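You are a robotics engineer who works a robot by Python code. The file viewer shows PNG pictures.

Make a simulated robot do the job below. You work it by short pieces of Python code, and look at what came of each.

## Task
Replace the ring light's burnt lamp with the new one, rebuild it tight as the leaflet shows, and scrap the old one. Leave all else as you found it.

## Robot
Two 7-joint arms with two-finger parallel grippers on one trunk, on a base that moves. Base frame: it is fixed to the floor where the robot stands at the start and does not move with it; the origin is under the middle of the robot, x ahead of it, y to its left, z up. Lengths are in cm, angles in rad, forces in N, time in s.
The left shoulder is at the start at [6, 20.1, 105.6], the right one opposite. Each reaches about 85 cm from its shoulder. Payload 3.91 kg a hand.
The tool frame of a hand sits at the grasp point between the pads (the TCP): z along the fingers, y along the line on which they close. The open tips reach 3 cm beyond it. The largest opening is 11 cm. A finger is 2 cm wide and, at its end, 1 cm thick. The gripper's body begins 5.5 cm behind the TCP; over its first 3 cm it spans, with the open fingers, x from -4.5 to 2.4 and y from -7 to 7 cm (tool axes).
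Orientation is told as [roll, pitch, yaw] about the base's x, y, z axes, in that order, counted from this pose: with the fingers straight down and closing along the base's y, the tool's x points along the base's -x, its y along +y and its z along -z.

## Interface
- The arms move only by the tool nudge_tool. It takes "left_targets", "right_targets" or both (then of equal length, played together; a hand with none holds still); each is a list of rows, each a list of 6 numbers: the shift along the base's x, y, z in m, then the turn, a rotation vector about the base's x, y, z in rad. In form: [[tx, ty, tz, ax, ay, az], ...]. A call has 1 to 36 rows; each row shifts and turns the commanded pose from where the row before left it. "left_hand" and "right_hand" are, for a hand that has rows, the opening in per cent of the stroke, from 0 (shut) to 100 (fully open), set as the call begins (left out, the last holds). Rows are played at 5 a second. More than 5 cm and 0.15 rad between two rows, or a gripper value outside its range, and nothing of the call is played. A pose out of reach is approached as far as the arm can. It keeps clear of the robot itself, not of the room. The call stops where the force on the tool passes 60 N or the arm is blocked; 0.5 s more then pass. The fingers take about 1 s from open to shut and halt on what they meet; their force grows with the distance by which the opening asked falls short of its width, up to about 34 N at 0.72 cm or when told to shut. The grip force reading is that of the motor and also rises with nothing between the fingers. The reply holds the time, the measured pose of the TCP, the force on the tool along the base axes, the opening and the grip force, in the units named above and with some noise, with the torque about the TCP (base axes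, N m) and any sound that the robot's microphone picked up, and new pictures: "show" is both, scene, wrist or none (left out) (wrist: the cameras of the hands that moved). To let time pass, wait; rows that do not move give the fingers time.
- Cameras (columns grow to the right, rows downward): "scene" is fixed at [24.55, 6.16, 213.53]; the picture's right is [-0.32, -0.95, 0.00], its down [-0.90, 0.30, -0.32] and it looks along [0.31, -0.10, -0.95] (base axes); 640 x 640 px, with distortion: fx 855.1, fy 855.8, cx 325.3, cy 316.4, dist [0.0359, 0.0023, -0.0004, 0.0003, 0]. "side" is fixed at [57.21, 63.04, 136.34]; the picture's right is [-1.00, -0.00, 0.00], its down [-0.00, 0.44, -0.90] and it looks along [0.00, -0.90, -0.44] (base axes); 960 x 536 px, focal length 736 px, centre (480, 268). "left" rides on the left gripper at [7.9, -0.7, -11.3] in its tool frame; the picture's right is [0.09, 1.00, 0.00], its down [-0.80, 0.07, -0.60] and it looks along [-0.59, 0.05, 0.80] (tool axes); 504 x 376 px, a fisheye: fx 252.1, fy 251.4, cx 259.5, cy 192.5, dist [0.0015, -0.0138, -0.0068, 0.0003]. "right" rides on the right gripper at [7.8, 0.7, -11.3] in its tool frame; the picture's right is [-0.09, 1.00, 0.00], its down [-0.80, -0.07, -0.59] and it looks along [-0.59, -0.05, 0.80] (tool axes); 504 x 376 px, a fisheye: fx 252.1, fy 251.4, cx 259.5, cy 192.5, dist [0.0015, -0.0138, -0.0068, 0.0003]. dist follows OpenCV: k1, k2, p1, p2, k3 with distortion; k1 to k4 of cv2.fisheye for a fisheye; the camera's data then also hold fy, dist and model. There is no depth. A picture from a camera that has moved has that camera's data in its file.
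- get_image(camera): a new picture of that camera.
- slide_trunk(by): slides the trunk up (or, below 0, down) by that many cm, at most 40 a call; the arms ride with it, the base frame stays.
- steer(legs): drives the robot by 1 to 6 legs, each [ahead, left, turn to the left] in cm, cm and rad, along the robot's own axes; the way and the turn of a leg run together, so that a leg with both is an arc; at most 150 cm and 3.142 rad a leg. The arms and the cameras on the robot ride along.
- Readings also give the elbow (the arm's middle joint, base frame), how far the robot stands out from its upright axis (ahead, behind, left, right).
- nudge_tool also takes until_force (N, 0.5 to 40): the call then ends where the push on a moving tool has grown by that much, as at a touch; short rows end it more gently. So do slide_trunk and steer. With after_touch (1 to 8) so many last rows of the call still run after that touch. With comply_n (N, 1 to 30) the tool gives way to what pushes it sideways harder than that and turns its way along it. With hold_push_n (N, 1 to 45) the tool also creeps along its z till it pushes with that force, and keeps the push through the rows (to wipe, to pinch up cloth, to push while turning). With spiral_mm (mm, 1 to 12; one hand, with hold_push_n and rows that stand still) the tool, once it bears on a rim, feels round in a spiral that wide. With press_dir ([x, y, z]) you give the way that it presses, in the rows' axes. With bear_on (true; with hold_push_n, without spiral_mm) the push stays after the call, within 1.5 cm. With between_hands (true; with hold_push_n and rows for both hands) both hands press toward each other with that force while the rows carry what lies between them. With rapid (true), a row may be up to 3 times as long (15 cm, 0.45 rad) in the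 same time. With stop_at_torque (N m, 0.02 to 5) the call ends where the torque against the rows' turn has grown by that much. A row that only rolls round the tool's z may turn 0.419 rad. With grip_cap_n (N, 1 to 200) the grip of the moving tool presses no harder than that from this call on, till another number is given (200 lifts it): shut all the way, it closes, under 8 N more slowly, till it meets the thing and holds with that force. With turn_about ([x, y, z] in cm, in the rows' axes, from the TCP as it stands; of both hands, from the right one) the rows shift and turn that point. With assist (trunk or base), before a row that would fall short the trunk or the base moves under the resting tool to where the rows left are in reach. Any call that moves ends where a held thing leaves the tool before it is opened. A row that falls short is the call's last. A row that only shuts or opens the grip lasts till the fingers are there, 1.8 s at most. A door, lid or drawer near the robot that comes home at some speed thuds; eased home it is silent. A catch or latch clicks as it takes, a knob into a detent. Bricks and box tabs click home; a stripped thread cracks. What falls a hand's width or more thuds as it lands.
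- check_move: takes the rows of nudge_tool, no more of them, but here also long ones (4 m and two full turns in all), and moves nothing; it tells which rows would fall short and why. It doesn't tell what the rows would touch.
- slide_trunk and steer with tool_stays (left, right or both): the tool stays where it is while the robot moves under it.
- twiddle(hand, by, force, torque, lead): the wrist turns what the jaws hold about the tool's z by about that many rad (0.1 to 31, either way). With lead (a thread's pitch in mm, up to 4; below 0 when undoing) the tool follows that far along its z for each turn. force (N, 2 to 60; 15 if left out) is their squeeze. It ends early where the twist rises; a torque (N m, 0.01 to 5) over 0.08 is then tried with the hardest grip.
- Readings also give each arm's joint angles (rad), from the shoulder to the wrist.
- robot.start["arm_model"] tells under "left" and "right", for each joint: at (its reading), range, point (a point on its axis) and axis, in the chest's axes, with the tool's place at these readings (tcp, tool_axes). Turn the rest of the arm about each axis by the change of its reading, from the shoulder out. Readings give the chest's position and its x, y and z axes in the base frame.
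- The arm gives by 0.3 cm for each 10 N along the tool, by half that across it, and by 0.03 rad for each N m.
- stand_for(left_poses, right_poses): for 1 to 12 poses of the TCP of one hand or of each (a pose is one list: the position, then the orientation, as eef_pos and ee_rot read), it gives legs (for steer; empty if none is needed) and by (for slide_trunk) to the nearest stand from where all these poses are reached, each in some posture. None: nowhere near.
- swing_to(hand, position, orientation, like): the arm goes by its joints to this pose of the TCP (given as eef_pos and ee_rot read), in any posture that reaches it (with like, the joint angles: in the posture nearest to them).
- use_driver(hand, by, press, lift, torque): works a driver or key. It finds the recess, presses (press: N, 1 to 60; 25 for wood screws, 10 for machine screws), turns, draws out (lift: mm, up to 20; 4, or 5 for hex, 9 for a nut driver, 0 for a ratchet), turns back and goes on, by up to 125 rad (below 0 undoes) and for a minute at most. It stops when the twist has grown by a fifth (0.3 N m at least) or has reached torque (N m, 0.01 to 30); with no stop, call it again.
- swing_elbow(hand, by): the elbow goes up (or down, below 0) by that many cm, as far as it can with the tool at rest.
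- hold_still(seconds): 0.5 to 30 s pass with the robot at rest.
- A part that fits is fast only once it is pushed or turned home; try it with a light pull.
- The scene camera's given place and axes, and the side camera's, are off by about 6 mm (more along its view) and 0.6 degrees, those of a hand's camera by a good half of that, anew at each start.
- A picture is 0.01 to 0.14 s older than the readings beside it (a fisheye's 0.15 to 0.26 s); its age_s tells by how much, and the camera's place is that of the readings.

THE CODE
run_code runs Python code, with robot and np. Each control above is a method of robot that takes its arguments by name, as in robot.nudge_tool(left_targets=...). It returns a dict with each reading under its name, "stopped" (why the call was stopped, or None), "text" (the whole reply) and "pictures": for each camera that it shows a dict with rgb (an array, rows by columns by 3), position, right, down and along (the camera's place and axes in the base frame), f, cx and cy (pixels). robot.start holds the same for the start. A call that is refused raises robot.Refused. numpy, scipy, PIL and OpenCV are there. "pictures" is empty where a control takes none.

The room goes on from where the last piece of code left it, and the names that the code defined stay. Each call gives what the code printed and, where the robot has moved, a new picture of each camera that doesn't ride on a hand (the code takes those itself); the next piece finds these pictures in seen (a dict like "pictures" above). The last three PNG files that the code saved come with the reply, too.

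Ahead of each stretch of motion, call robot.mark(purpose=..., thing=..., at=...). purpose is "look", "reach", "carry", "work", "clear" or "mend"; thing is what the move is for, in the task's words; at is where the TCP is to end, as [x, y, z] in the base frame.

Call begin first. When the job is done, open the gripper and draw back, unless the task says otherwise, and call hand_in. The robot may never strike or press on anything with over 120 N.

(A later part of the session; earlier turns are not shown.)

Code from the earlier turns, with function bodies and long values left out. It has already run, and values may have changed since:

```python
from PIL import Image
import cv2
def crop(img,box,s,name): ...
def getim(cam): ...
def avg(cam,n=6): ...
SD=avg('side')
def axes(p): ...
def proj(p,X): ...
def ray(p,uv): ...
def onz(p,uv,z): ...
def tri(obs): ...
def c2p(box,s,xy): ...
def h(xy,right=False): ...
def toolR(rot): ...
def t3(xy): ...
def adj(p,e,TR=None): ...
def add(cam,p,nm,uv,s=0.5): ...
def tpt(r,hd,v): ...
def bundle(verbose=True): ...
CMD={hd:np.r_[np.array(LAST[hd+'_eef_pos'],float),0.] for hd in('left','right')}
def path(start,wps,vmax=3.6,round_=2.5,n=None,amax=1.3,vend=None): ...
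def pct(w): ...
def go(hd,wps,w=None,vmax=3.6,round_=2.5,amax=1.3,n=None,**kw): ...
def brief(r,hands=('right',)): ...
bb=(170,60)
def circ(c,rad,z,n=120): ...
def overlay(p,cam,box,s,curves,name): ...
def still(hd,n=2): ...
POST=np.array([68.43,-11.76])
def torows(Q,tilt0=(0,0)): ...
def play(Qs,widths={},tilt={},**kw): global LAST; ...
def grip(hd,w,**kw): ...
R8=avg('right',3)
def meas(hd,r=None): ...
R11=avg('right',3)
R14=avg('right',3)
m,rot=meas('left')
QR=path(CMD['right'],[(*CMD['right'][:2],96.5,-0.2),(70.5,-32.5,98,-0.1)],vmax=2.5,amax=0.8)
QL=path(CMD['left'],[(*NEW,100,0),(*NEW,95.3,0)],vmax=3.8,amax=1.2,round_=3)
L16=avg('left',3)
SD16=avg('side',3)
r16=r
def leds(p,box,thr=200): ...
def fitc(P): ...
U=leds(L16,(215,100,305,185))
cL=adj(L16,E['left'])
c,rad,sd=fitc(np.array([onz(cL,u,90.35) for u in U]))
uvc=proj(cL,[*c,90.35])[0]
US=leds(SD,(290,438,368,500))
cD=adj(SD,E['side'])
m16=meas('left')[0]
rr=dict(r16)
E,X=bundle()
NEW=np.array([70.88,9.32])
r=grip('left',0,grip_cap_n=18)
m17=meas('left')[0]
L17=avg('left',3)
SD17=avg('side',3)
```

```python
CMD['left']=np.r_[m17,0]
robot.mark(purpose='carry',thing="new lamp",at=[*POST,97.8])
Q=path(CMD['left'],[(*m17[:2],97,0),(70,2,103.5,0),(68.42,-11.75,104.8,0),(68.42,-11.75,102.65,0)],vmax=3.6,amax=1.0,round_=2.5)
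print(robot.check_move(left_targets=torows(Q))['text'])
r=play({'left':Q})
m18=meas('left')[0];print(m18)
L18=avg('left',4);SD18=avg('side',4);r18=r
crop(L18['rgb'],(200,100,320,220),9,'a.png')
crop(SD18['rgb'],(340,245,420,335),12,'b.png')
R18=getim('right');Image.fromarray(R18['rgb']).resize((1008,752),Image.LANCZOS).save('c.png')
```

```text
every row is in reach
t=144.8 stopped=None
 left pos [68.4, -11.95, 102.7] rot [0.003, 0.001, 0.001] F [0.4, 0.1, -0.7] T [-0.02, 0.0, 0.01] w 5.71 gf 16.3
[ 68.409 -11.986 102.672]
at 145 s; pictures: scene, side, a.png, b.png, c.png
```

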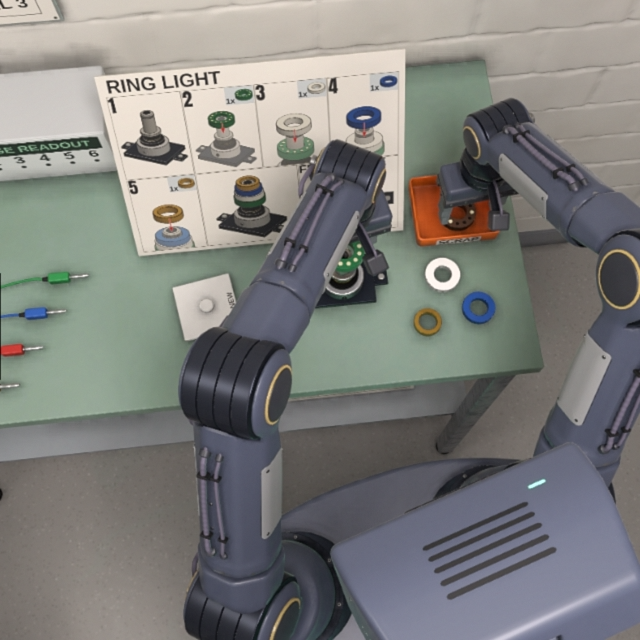

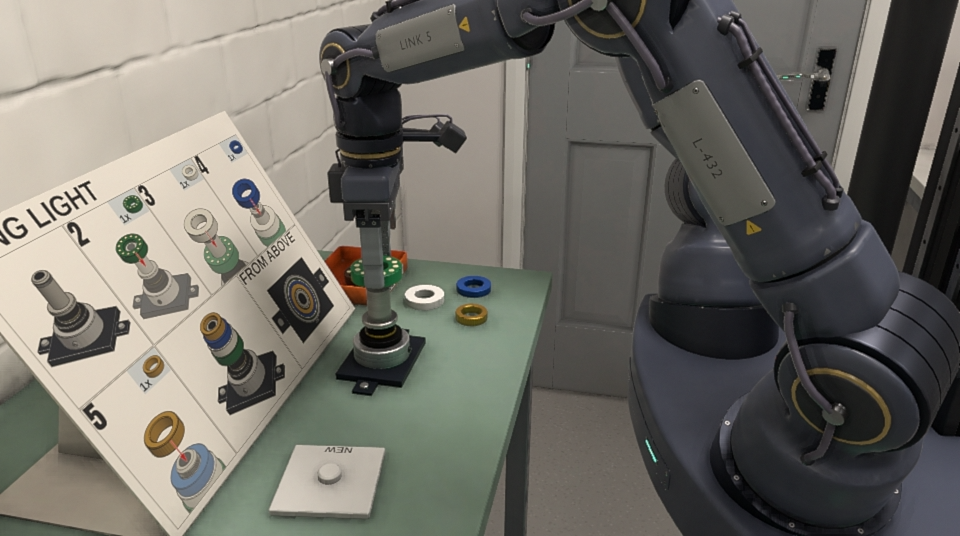

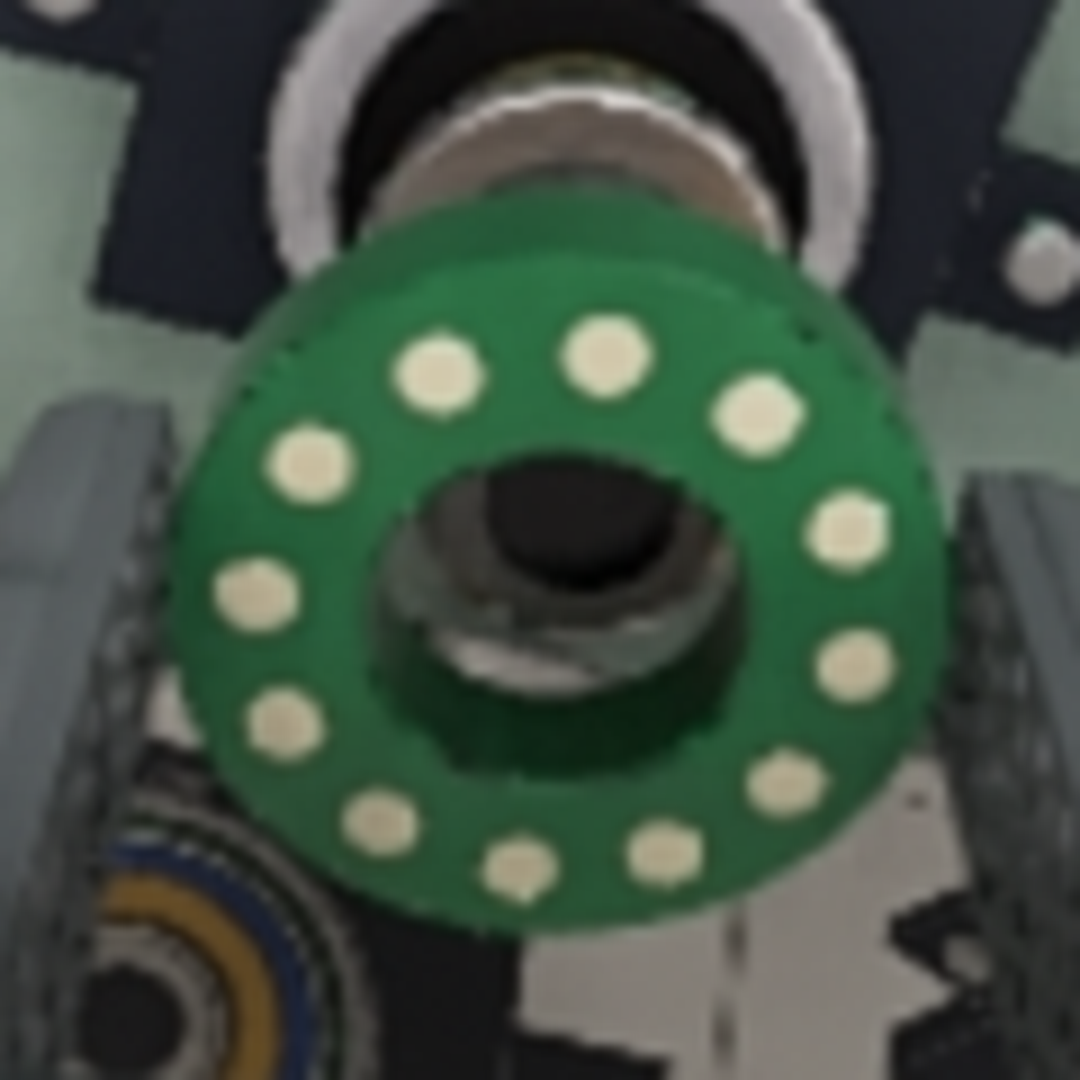

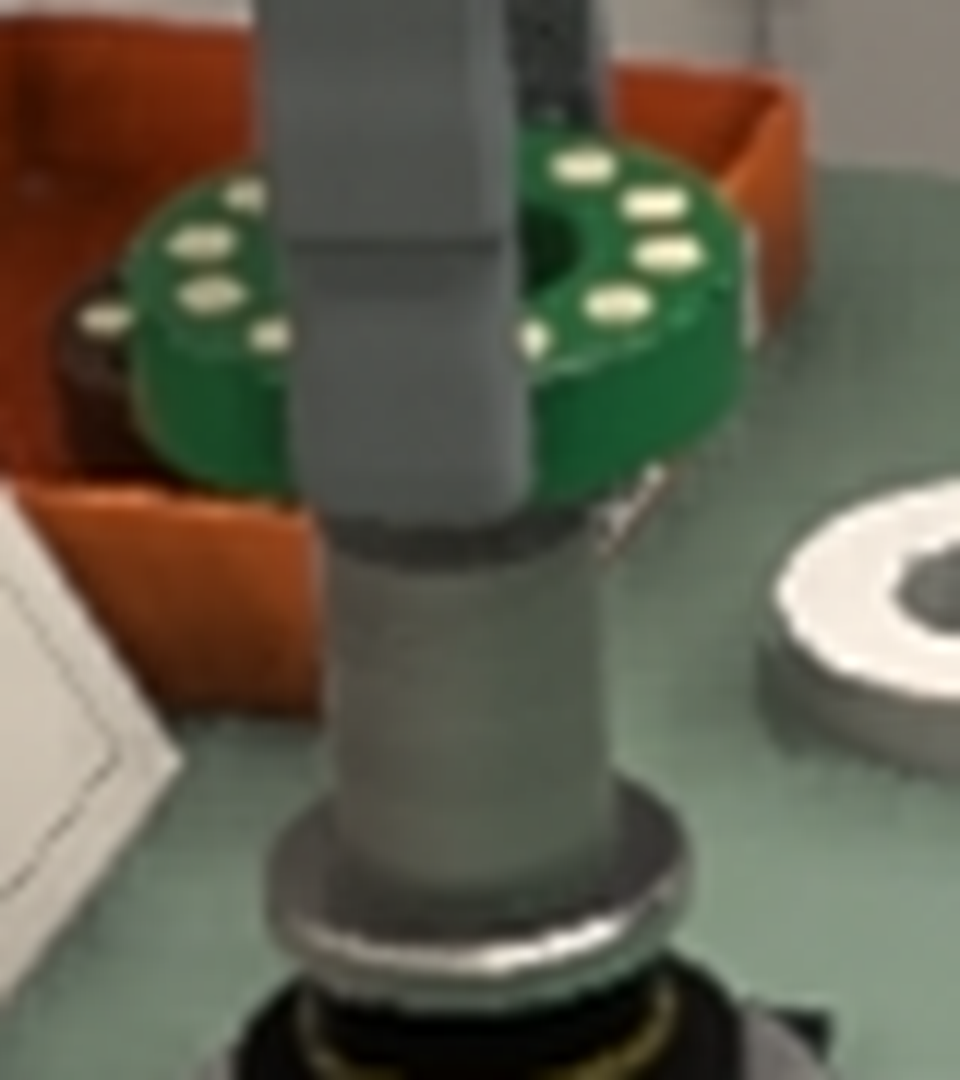

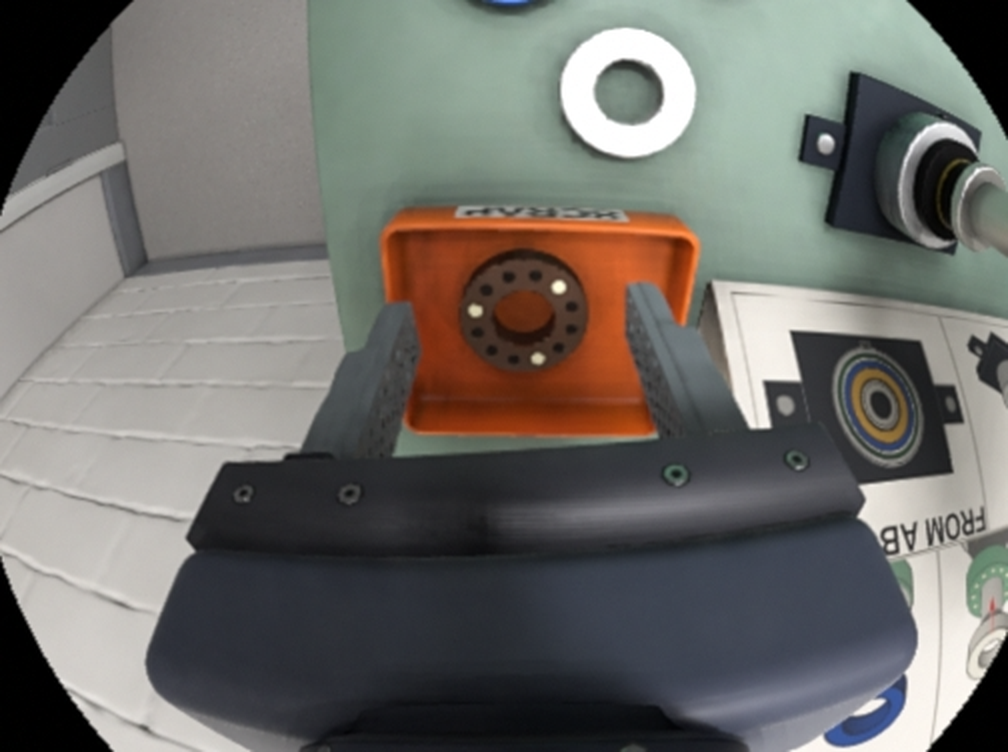

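```python
cL=adj(L18,E['left']);zl=m18[2]-3.25+1.32
U=leds(L18,(215,120,310,210));c,rad,sd=fitc(np.array([onz(cL,u,zl) for u in U]));print(len(U),c,rad,sd)
pp=np.array([onz(cL,c2p((200,100),9,u),98.93) for u in [(486,492),(492,535),(520,572),(575,592),(630,580),(665,545),(678,505)]])
cp,radp,sd=fitc(pp);print(cp,radp,sd,'offset post-lamp',cp-c)
cR=adj(R11,E['right']);print(fitc(np.array([onz(cR,c2p(bb,6,u),98.93) for u in [(463,737),(626,735),(545,670),(545,802)]])))
cur=[(circ(cp,0.76,98.93),(255,0,0)),(circ(cp,1.33,98.5),(255,255,0)),(circ(cp,2.0,94.5),(0,255,255)),(circ(c,1.4,zl),(255,0,255)),(circ(c,1.4,zl-1.3),(255,0,255)),(circ(c,2.9,zl),(255,0,255))]
overlay(L18,'left',(200,100,320,220),9,cur,'a.png');
```

```text
5 [ 68.318 -12.054] 2.2048803190590403 0.0018639944510091813
[ 68.277 -11.876] 0.7610004521822324 0.008431336124264548 offset post-lamp [-0.041  0.178]
(array([ 68.418, -11.685]), np.float64(0.7524115917481683), np.float64(0.006178278526486043))
at 145 s; pictures: a.png
```

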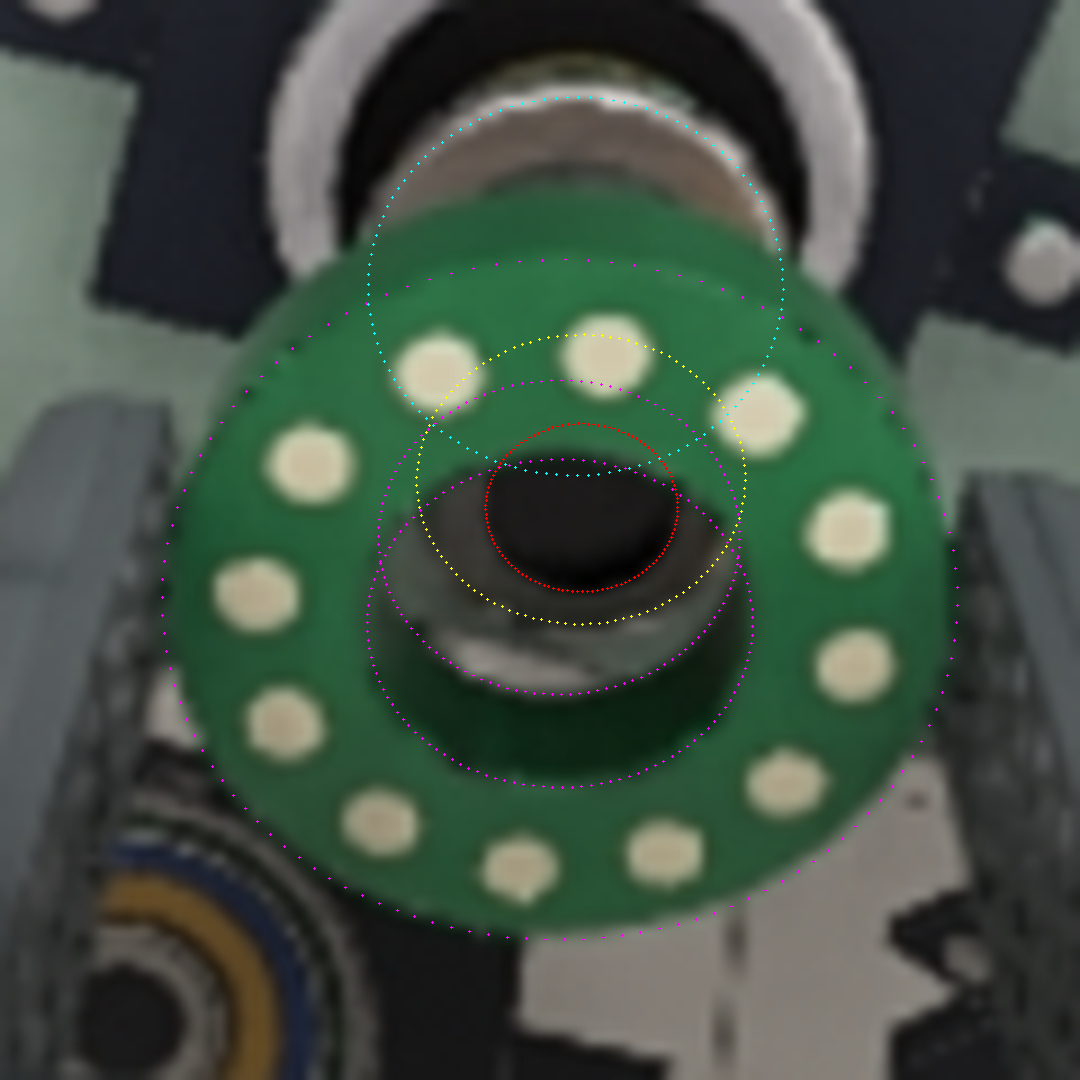

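```python
def insert(hd,dxy,zend,f=6,**kw):
    s=CMD[hd].copy();Q=[s,s+[dxy[0],dxy[1],-0.1,0]]
    z=Q[-1][2];n=int(np.ceil((z-zend)/0.45))
    for zz in np.linspace(z,zend,n+1)[1:]: Q.append(np.r_[Q[1][:2],zz,s[3]])
    return play({hd:np.array(Q)},until_force=f,**kw)
CMD['left']=np.r_[m18,0]
robot.mark(purpose='carry',thing="new lamp",at=[*POST,97.8])
r=insert('left',(-0.05,0.18),97.4)
print(meas('left'))
L19=avg('left',3);SD19=avg('side',3);r19=r
crop(L19['rgb'],(170,60,350,230),6,'a.png')
crop(SD19['rgb'],(345,262,415,342),12,'b.png')
```

```text
t=148.2 stopped=stopped in row 13 (left hand): the force on the tool changed by as much as was asked; the commanded pose now lies on the row's line, as far along as the tool got
 left pos [68.39, -11.8, 97.76] rot [0.001, 0.003, -0.001] F [-0.3, -0.5, 0.2] T [-0.05, -0.01, -0.01] w 5.71 gf 16.5
(array([ 68.398, -11.721,  97.713]), array([ 0.001,  0.003, -0.001]))
at 148 s; pictures: scene, side, a.png, b.png
```

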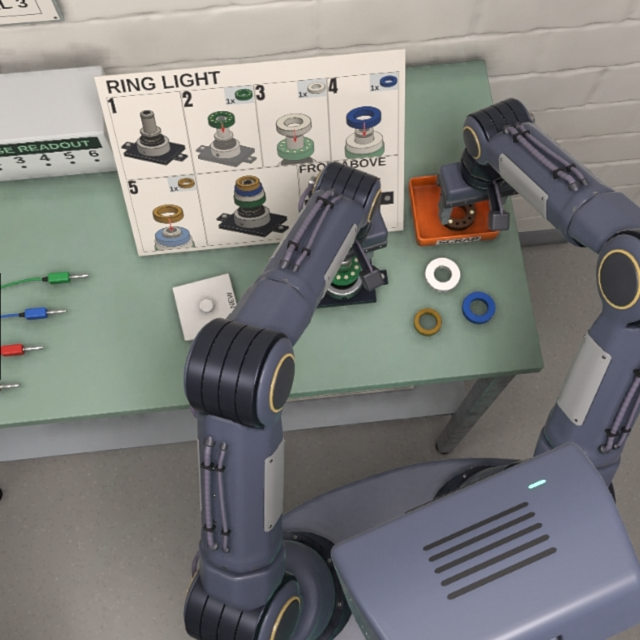

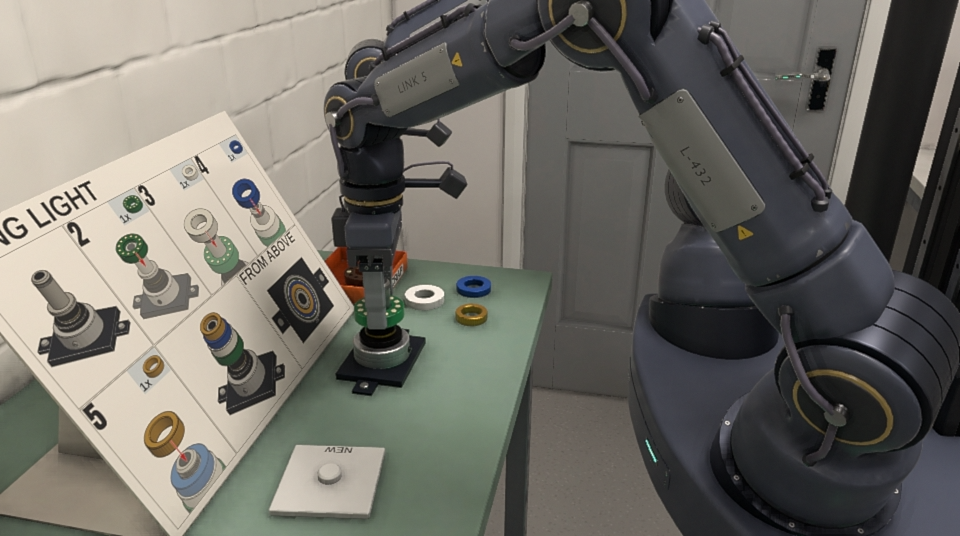

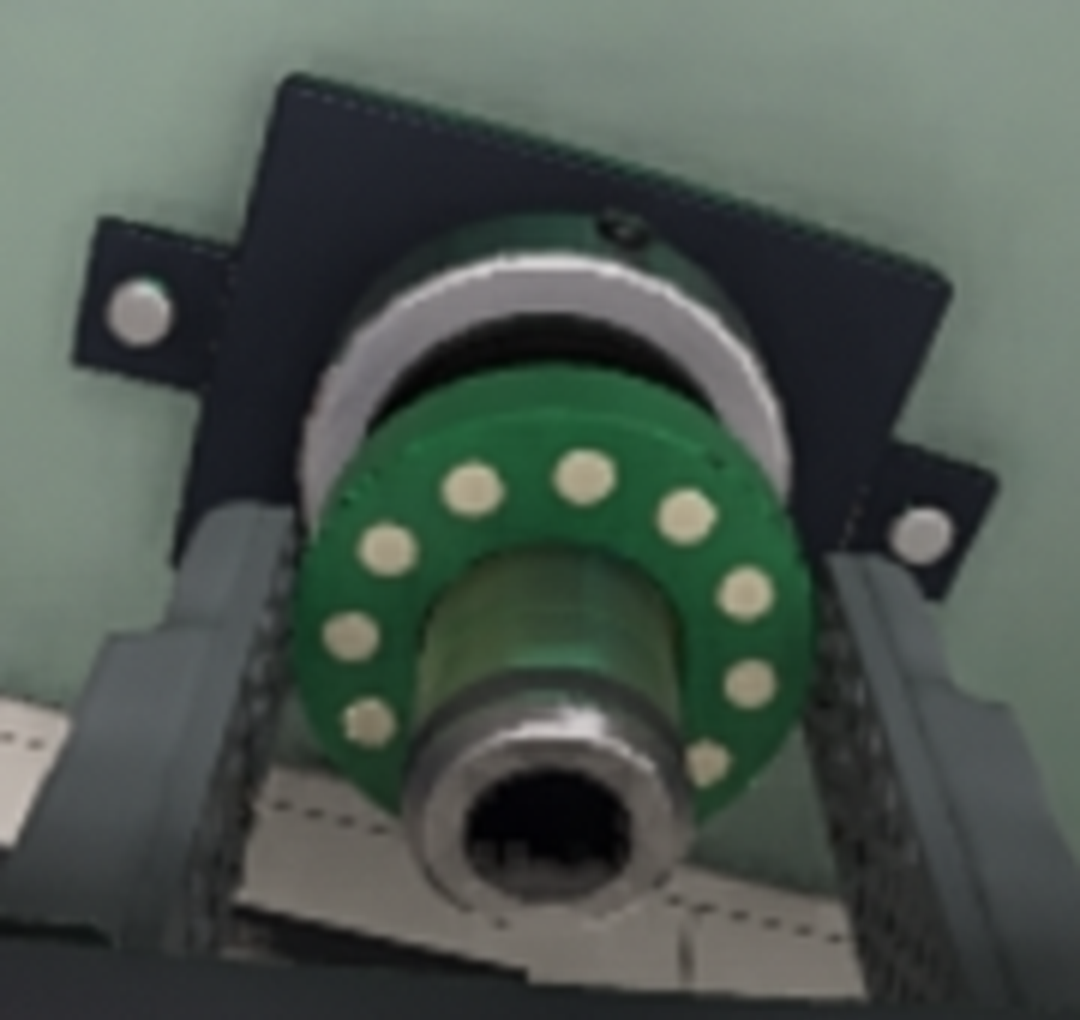

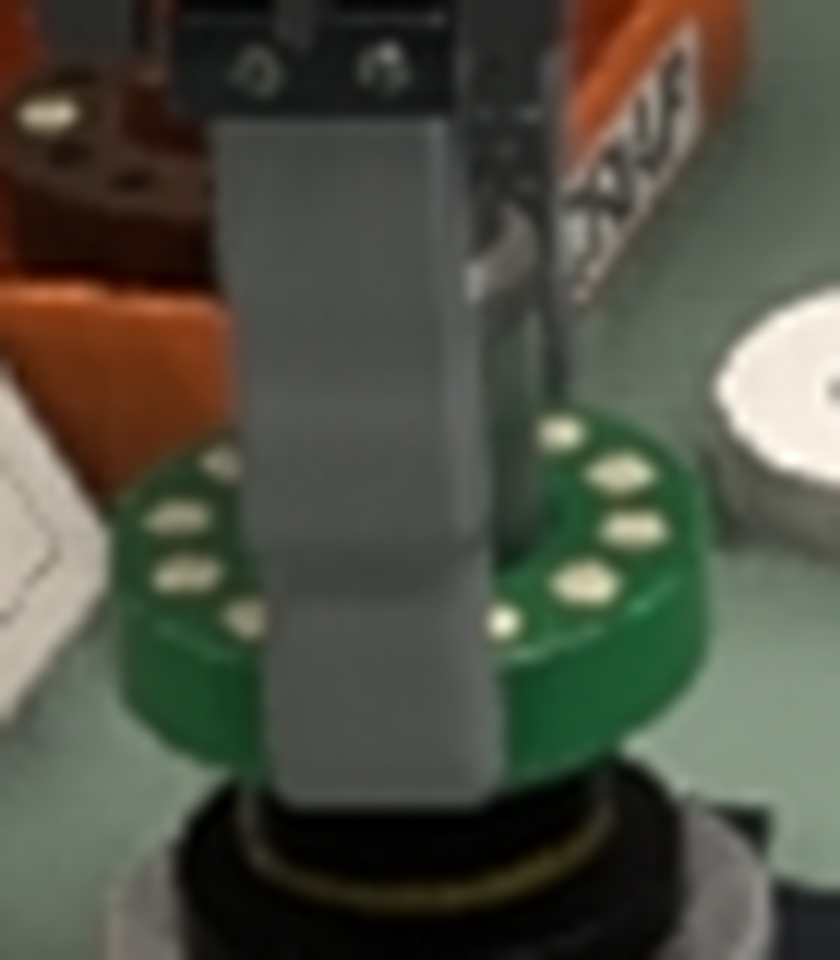

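```python
robot.mark(purpose='clear',thing="new lamp",at=[52,14,114])
r=grip('left',7.4)
mL=meas('left')[0];mR=meas('right')[0];print(mL,mR)
CMD['left']=np.r_[mL,0];CMD['right']=np.r_[mR,-0.1]
QL=path(CMD['left'],[(*mL[:2],106,0),(52,14,114,0)],vmax=3.8,amax=1.2,round_=3)
QR=path(CMD['right'],[(64.35,-26.97,96.5,0),(64.35,-26.97,91.45,0)],vmax=2.8,amax=0.9,round_=2.5)
QR=np.vstack([QR[:1]]*(len(QL)-len(QR))+[QR]);print(len(QL),QR[:,2])
print(robot.check_move(left_targets=torows(QL),right_targets=torows(QR))['text'])
robot.mark(purpose='reach',thing="ring light's white ring",at=[64.35,-26.97,91.45])
r=play({'left':QL,'right':QR})
m20=meas('right')[0];print(m20)
R20=avg('right',3);SD20=avg('side',3);r20=r
crop(R20['rgb'],(170,60,350,230),6,'a.png')
crop(SD20['rgb'],(345,250,525,370),7,'b.png')
```

```text
t=149.1 stopped=None
 left pos [68.21, -11.63, 97.51] rot [0.003, 0.003, -0.001] F [-0.9, 0.4, 0.3] T [-0.02, -0.05, -0.02] w 7.43 gf 0.0
[ 68.291 -11.658  97.52 ] [ 70.547 -32.638  98.033]
15 [98.033 98.033 98.033 98.033 98.033 98.033 97.953 97.739 97.39  96.973
 95.938 94.088 92.659 91.78  91.45 ]
every row is in reach
t=152.1 stopped=None
 left pos [52.06, 14.08, 114.06] rot [-0.001, -0.001, -0.001] F [-0.3, 0.8, 0.7] T [0.03, -0.03, 0.01] w 7.43 gf 0.0
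 right pos [64.37, -26.65, 91.44] rot [0.0, 0.003, -0.006] F [0.3, -0.7, -0.6] T [0.02, -0.02, -0.01] w 6.80 gf 0.1
[ 64.4   -26.666  91.404]
at 152 s; pictures: scene, side, a.png, b.png
```

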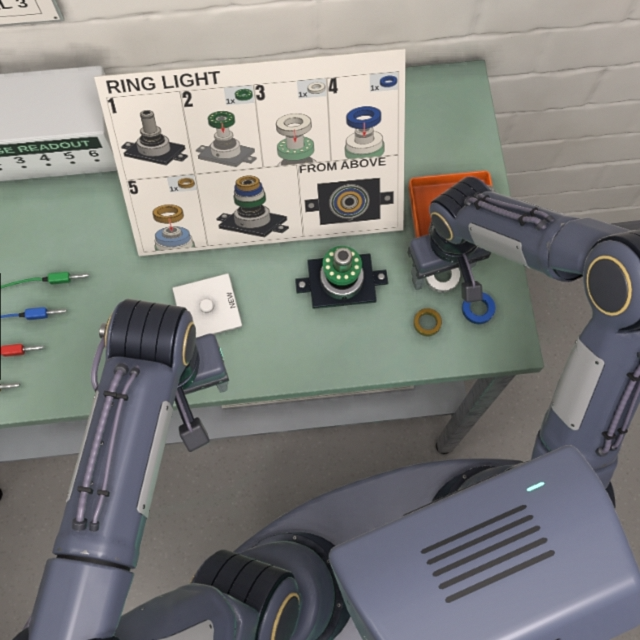

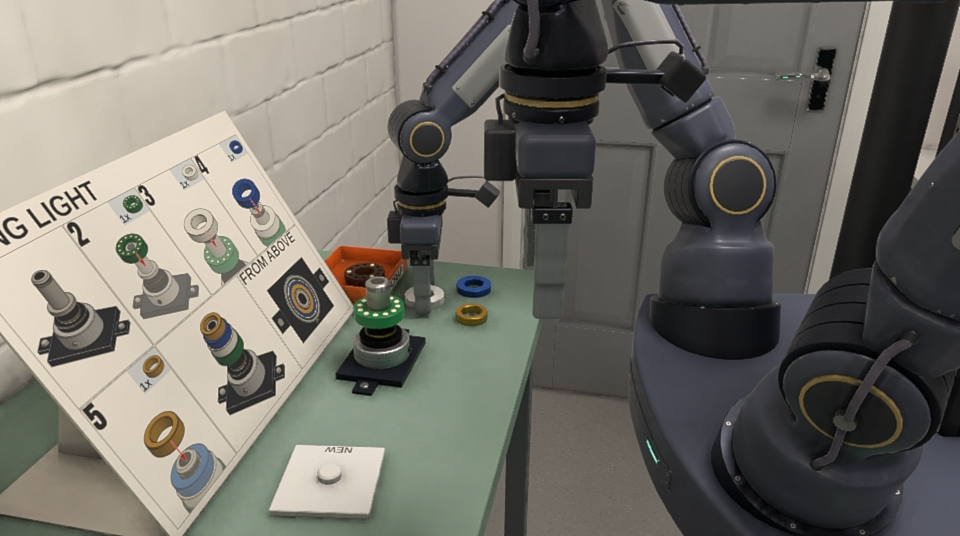

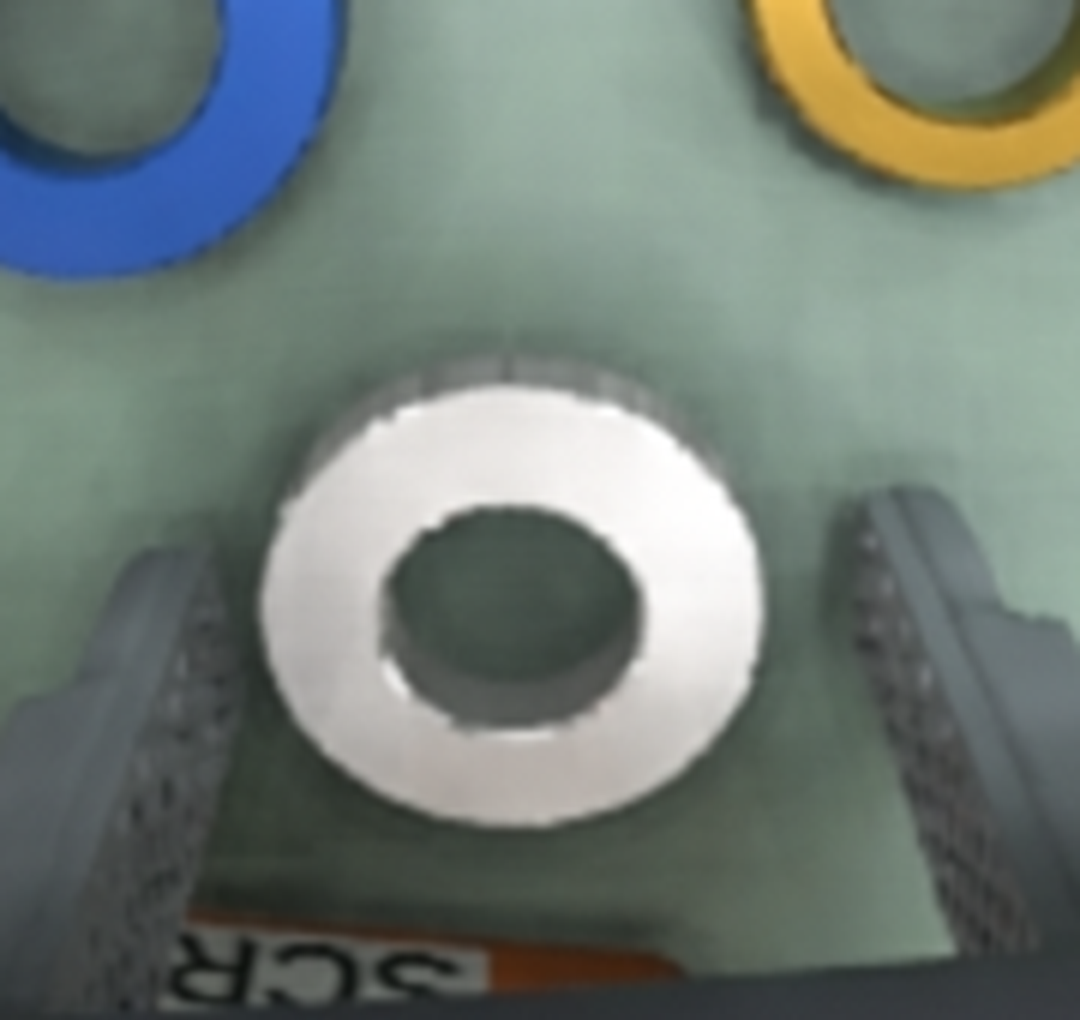

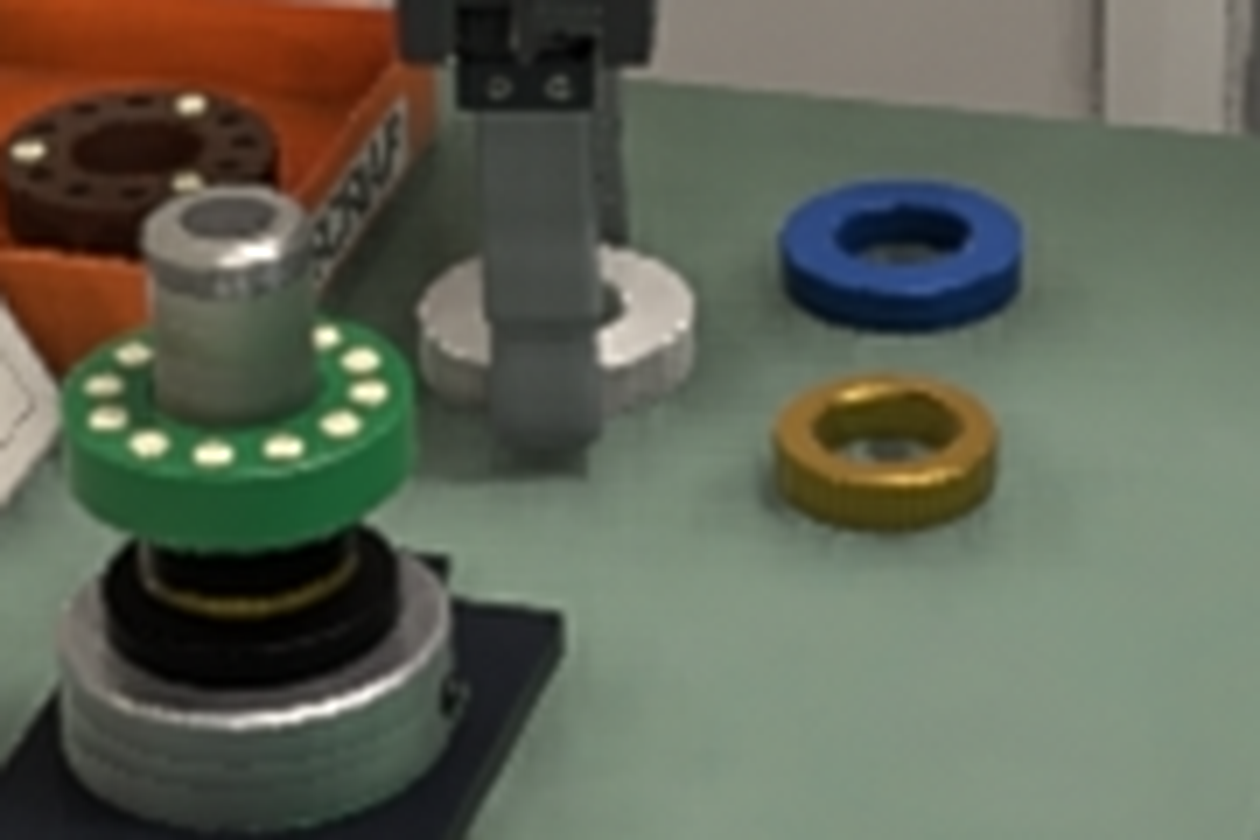

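```python
CMD['right']=np.r_[m20,0]
tg=CMD['right']+[-0.04,-0.31,0.02,0]
r=play({'right':np.array([CMD['right']]+[tg]*4)},{'right':0},grip_cap_n=18)
m=meas('right')[0];print(m);CMD['right']=np.r_[(m+tg[:3])/2,0]
assert 5.1<r['right_width']<5.4
robot.mark(purpose='carry',thing="ring light's white ring",at=[*POST,99.1])
s=CMD['right']
Q=path(s,[(*s[:2],96,0),(65.5,-22.5,103,0),(68.42,-11.76,104.6,0),(68.42,-11.76,102.6,0)],vmax=3.6,amax=1.0,round_=2.5)
r=play({'right':Q})
m21=meas('right')[0];print(m21)
R21=avg('right',4);SD21=avg('side',4);r21=r
crop(R21['rgb'],(200,100,320,220),9,'a.png')
crop(SD21['rgb'],(340,245,420,335),12,'b.png')
```

```text
t=153.4 stopped=None
 right pos [64.41, -27.05, 91.61] rot [-0.004, -0.001, -0.007] F [0.5, 1.1, 0.8] T [-0.01, -0.05, -0.01] w 5.30 gf 17.1
[ 64.382 -27.034  91.547]
t=156.9 stopped=None
 right pos [68.37, -11.81, 102.67] rot [-0.004, 0.001, -0.003] F [-0.6, -0.6, -0.8] T [0.03, -0.01, 0.03] w 5.30 gf 16.3
[ 68.373 -11.818 102.659]
at 157 s; pictures: scene, side, a.png, b.png
```

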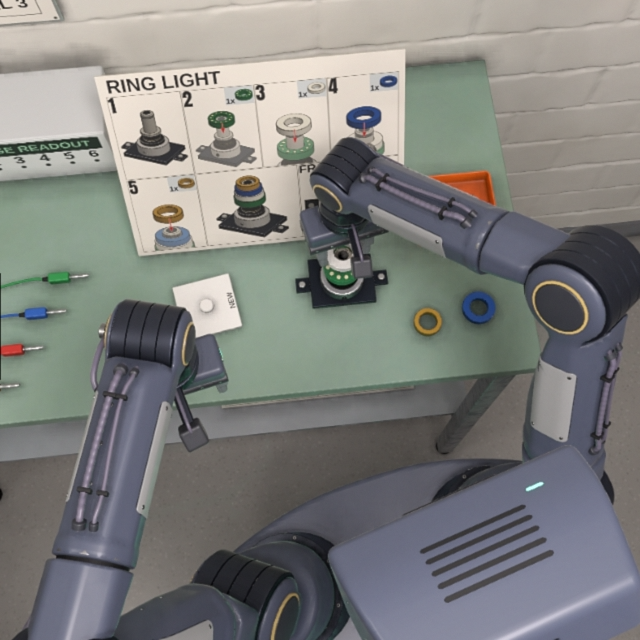

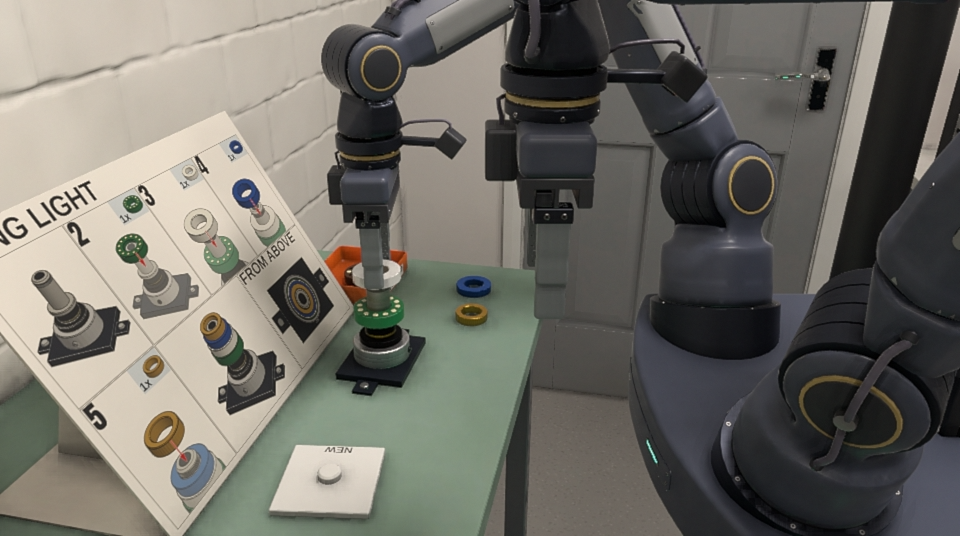

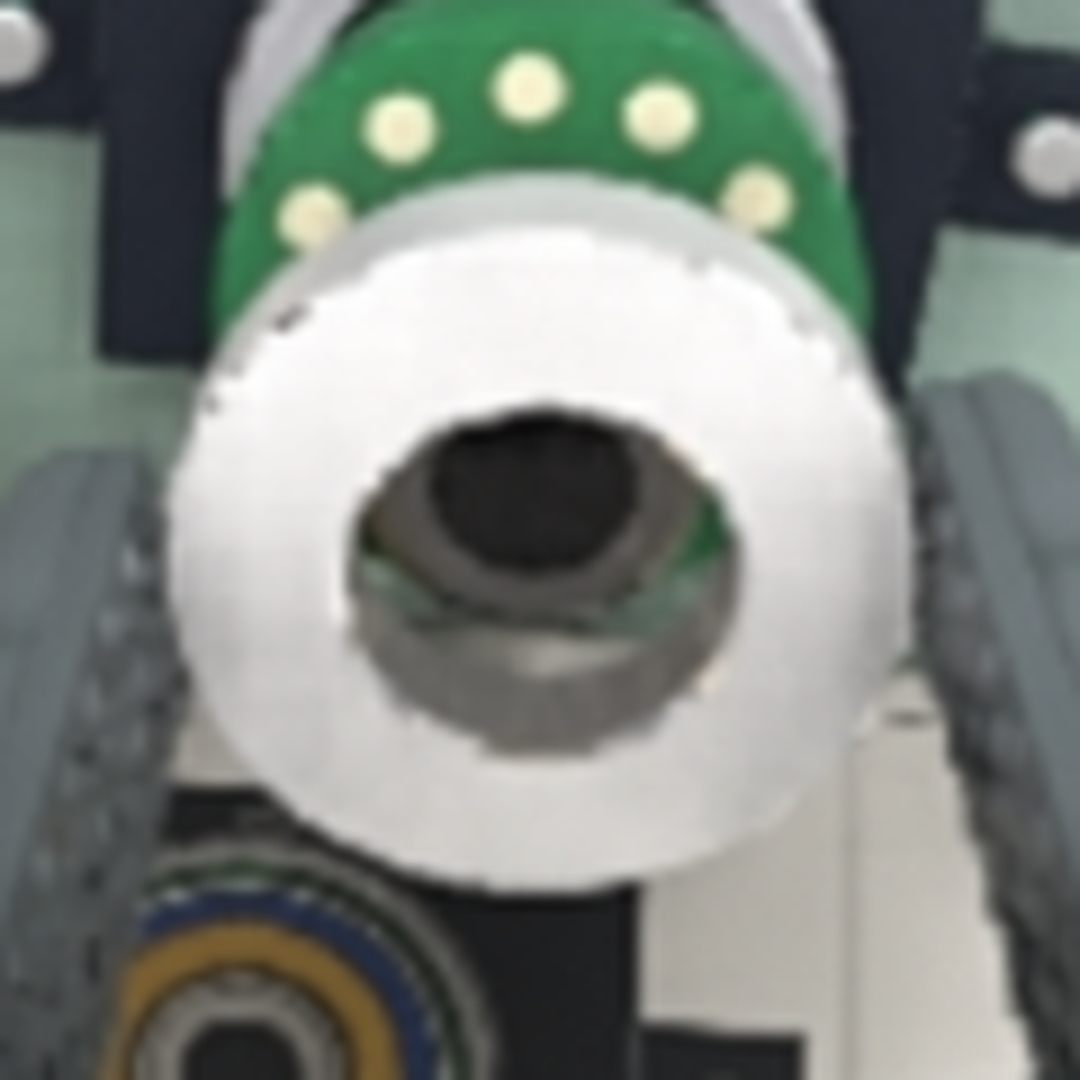

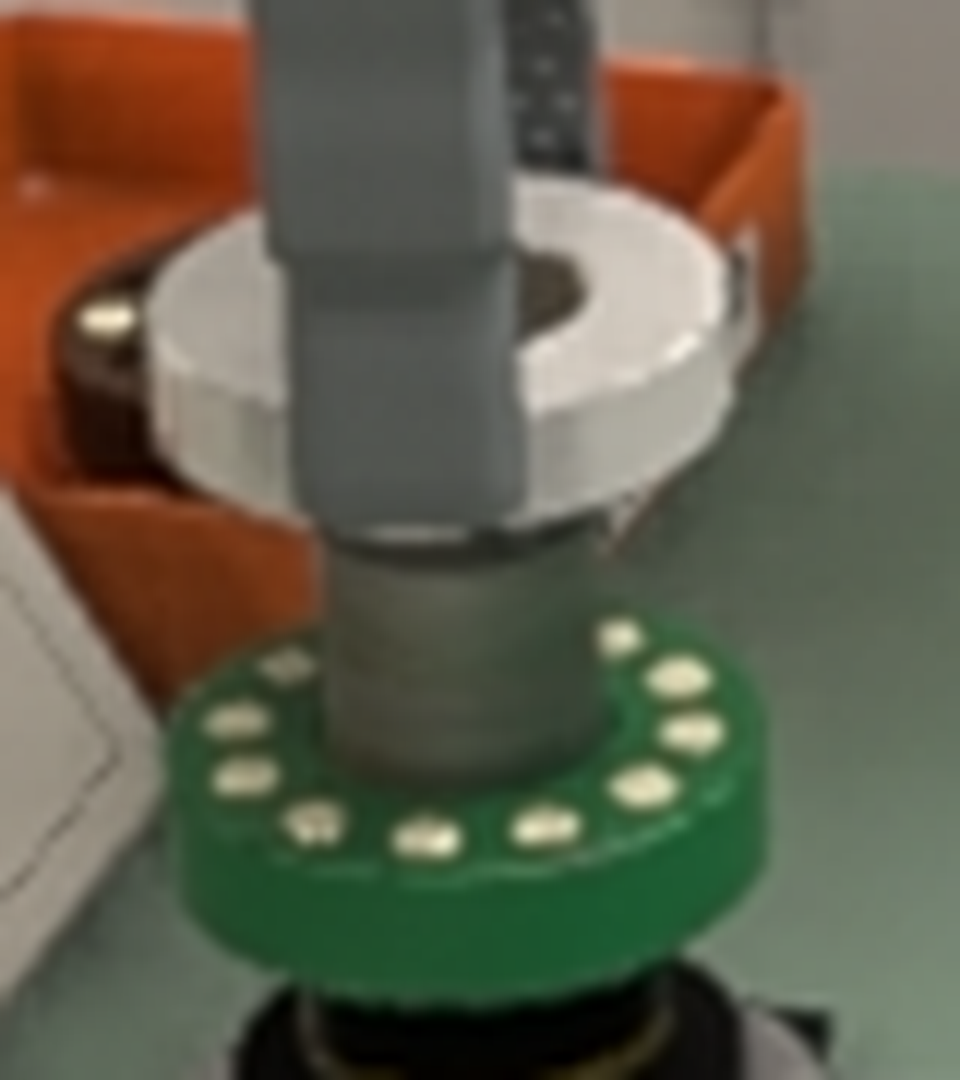

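```python
def offs(p,cam,ringpts,zr,postpts):
    q=adj(p,E[cam])
    c,rad,sd=fitc(np.array([onz(q,c2p((200,100),9,u),zr) for u in ringpts]))
    cp,radp,sdp=fitc(np.array([onz(q,c2p((200,100),9,u),98.93) for u in postpts]))
    print('ring',c,round(rad,3),round(sd,3),'post',cp,round(radp,3),round(sdp,3),'offset',cp-c);return cp-c
zr=m21[2]-3.33+1.17
post=[(430,478),(440,522),(480,558),(535,571),(590,555),(625,520),(638,475)]
offs(R21,'right',[(348,570),(545,403),(744,565),(545,756),(420,720),(675,712)],zr,post)
offs(R21,'right',[(168,550),(545,228),(913,540),(545,896),(280,810),(800,805)],zr,post)
```

```text
ring [ 68.452 -11.805] 1.407 0.02 post [ 68.417 -11.88 ] 0.784 0.006 offset [-0.036 -0.075]
ring [ 68.483 -11.843] 2.666 0.04 post [ 68.417 -11.88 ] 0.784 0.006 offset [-0.067 -0.037]
at 157 s; pictures: none, as the robot has not moved
```

```python
CMD['right']=np.r_[m21,0]
robot.mark(purpose='carry',thing="ring light's white ring",at=[*POST,99.15])
r=insert('right',(-0.05,-0.04),98.8)
print(meas('right'))
R22=avg('right',3);SD22=avg('side',3);r22=r
crop(R22['rgb'],(170,60,350,230),6,'a.png')
crop(SD22['rgb'],(345,262,415,342),12,'b.png')
```

```text
t=159.6 stopped=stopped in row 10 (right hand): the force on the tool changed by as much as was asked; the commanded pose now lies on the row's line, as far along as the tool got
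 right pos [68.36, -11.89, 99.07] rot [-0.002, 0.001, -0.005] F [0.7, 1.4, -0.5] T [0.09, -0.02, -0.04] w 5.30 gf 16.3
(array([ 68.386, -11.875,  99.154]), array([-0.002,  0.001, -0.005]))
at 160 s; pictures: scene, side, a.png, b.png
```

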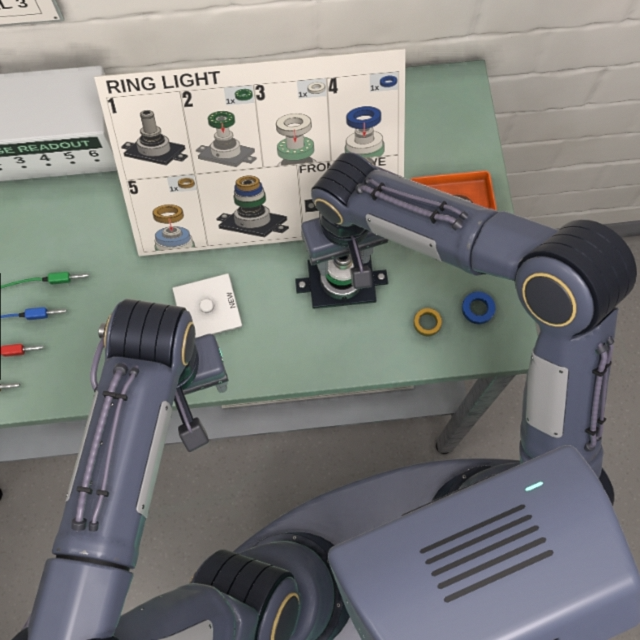

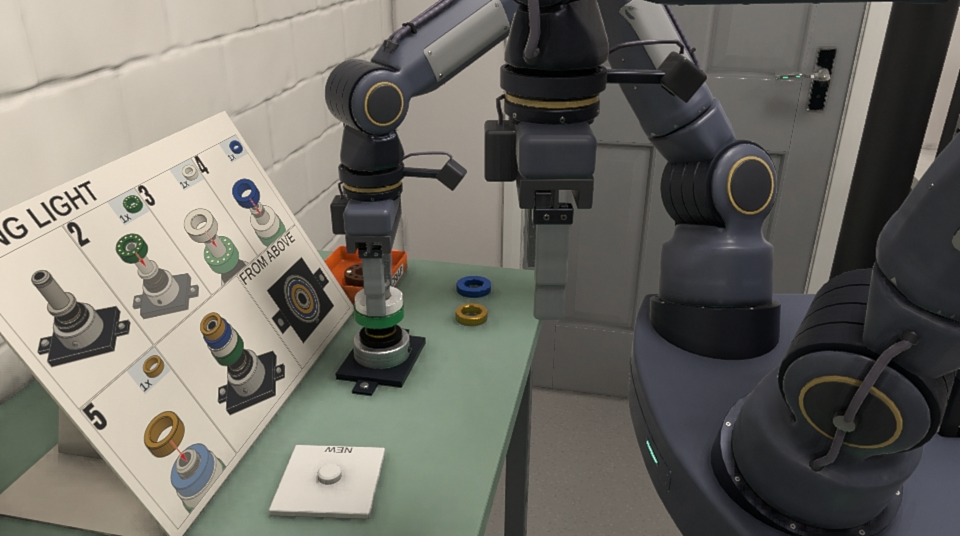

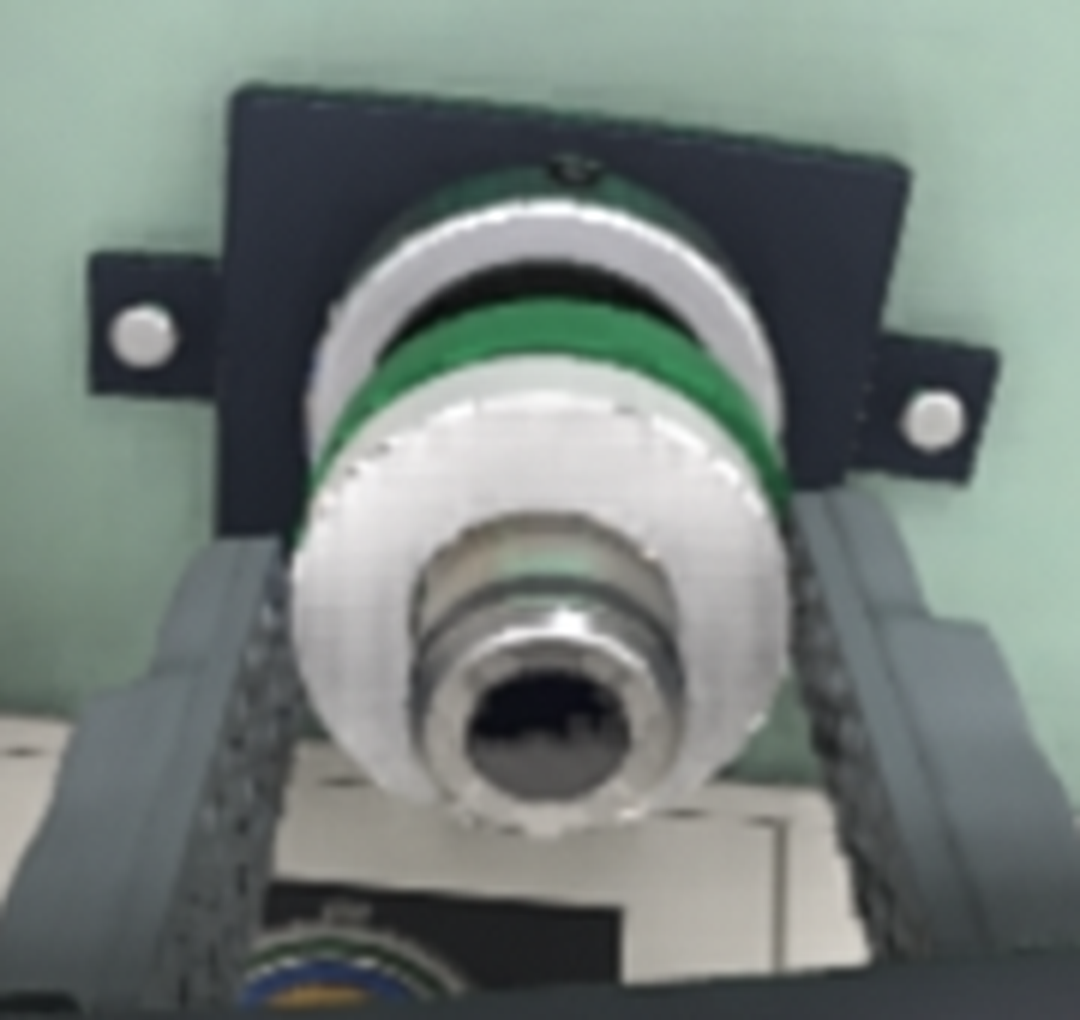

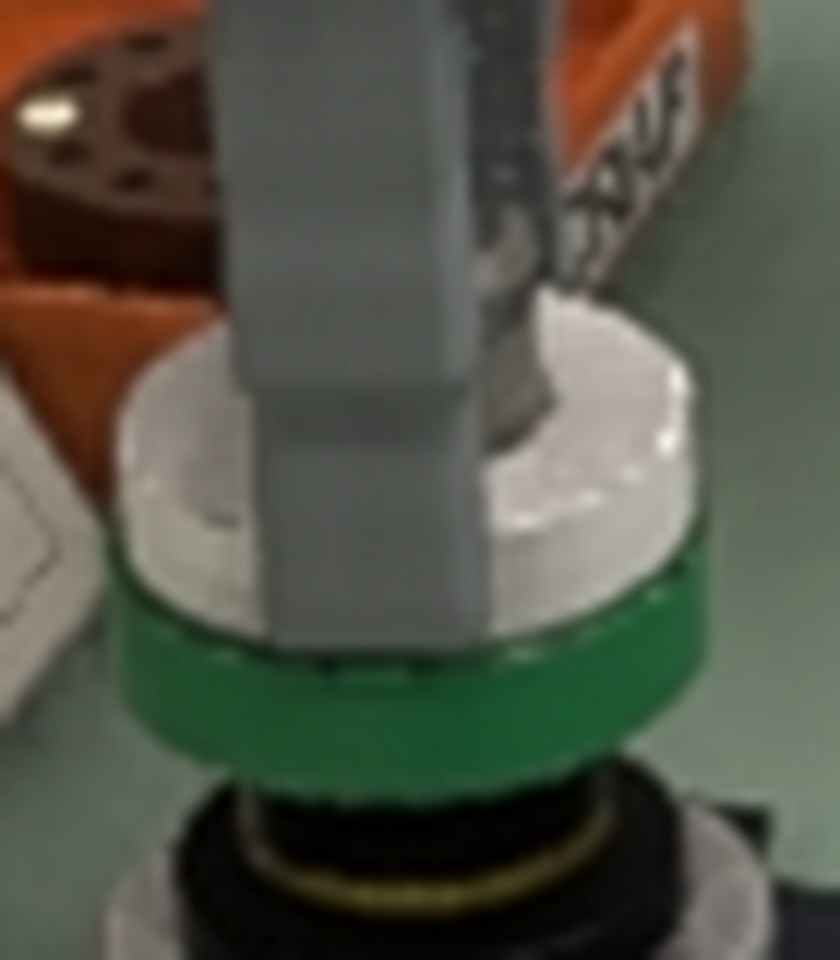

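```python
robot.mark(purpose='clear',thing="ring light's white ring",at=[*POST,99.15])
r=grip('right',6.6)
m=meas('right')[0];print(m);CMD['right']=np.r_[m,0]
BL=np.array([57.6,-30.5])
robot.mark(purpose='reach',thing="ring light's blue ring",at=[*BL,91.45])
Q=path(CMD['right'],[(*m[:2],104.5,0),(59,-28,100,0),(*BL,96,0),(*BL,91.48,0)],vmax=3.7,amax=1.1,round_=2.0)
r=play({'right':Q},tilt={'right':(-0.002,0)})
m23=meas('right')[0];print(m23)
R23=avg('right',3);r23=r
crop(R23['rgb'],(170,60,350,230),6,'a.png')
```

```text
t=160.5 stopped=None
 right pos [68.41, -11.98, 99.1] rot [-0.002, 0.001, -0.005] F [-0.8, 0.5, 0.0] T [0.04, -0.01, 0.01] w 6.59 gf 0.0
[ 68.35  -11.995  99.166]
t=163.4 stopped=None
 right pos [57.65, -30.45, 91.63] rot [-0.001, 0.001, -0.003] F [-0.5, 0.3, -0.3] T [-0.03, 0.04, -0.01] w 6.59 gf 0.1
[ 57.617 -30.449  91.605]
at 163 s; pictures: scene, side, a.png
```

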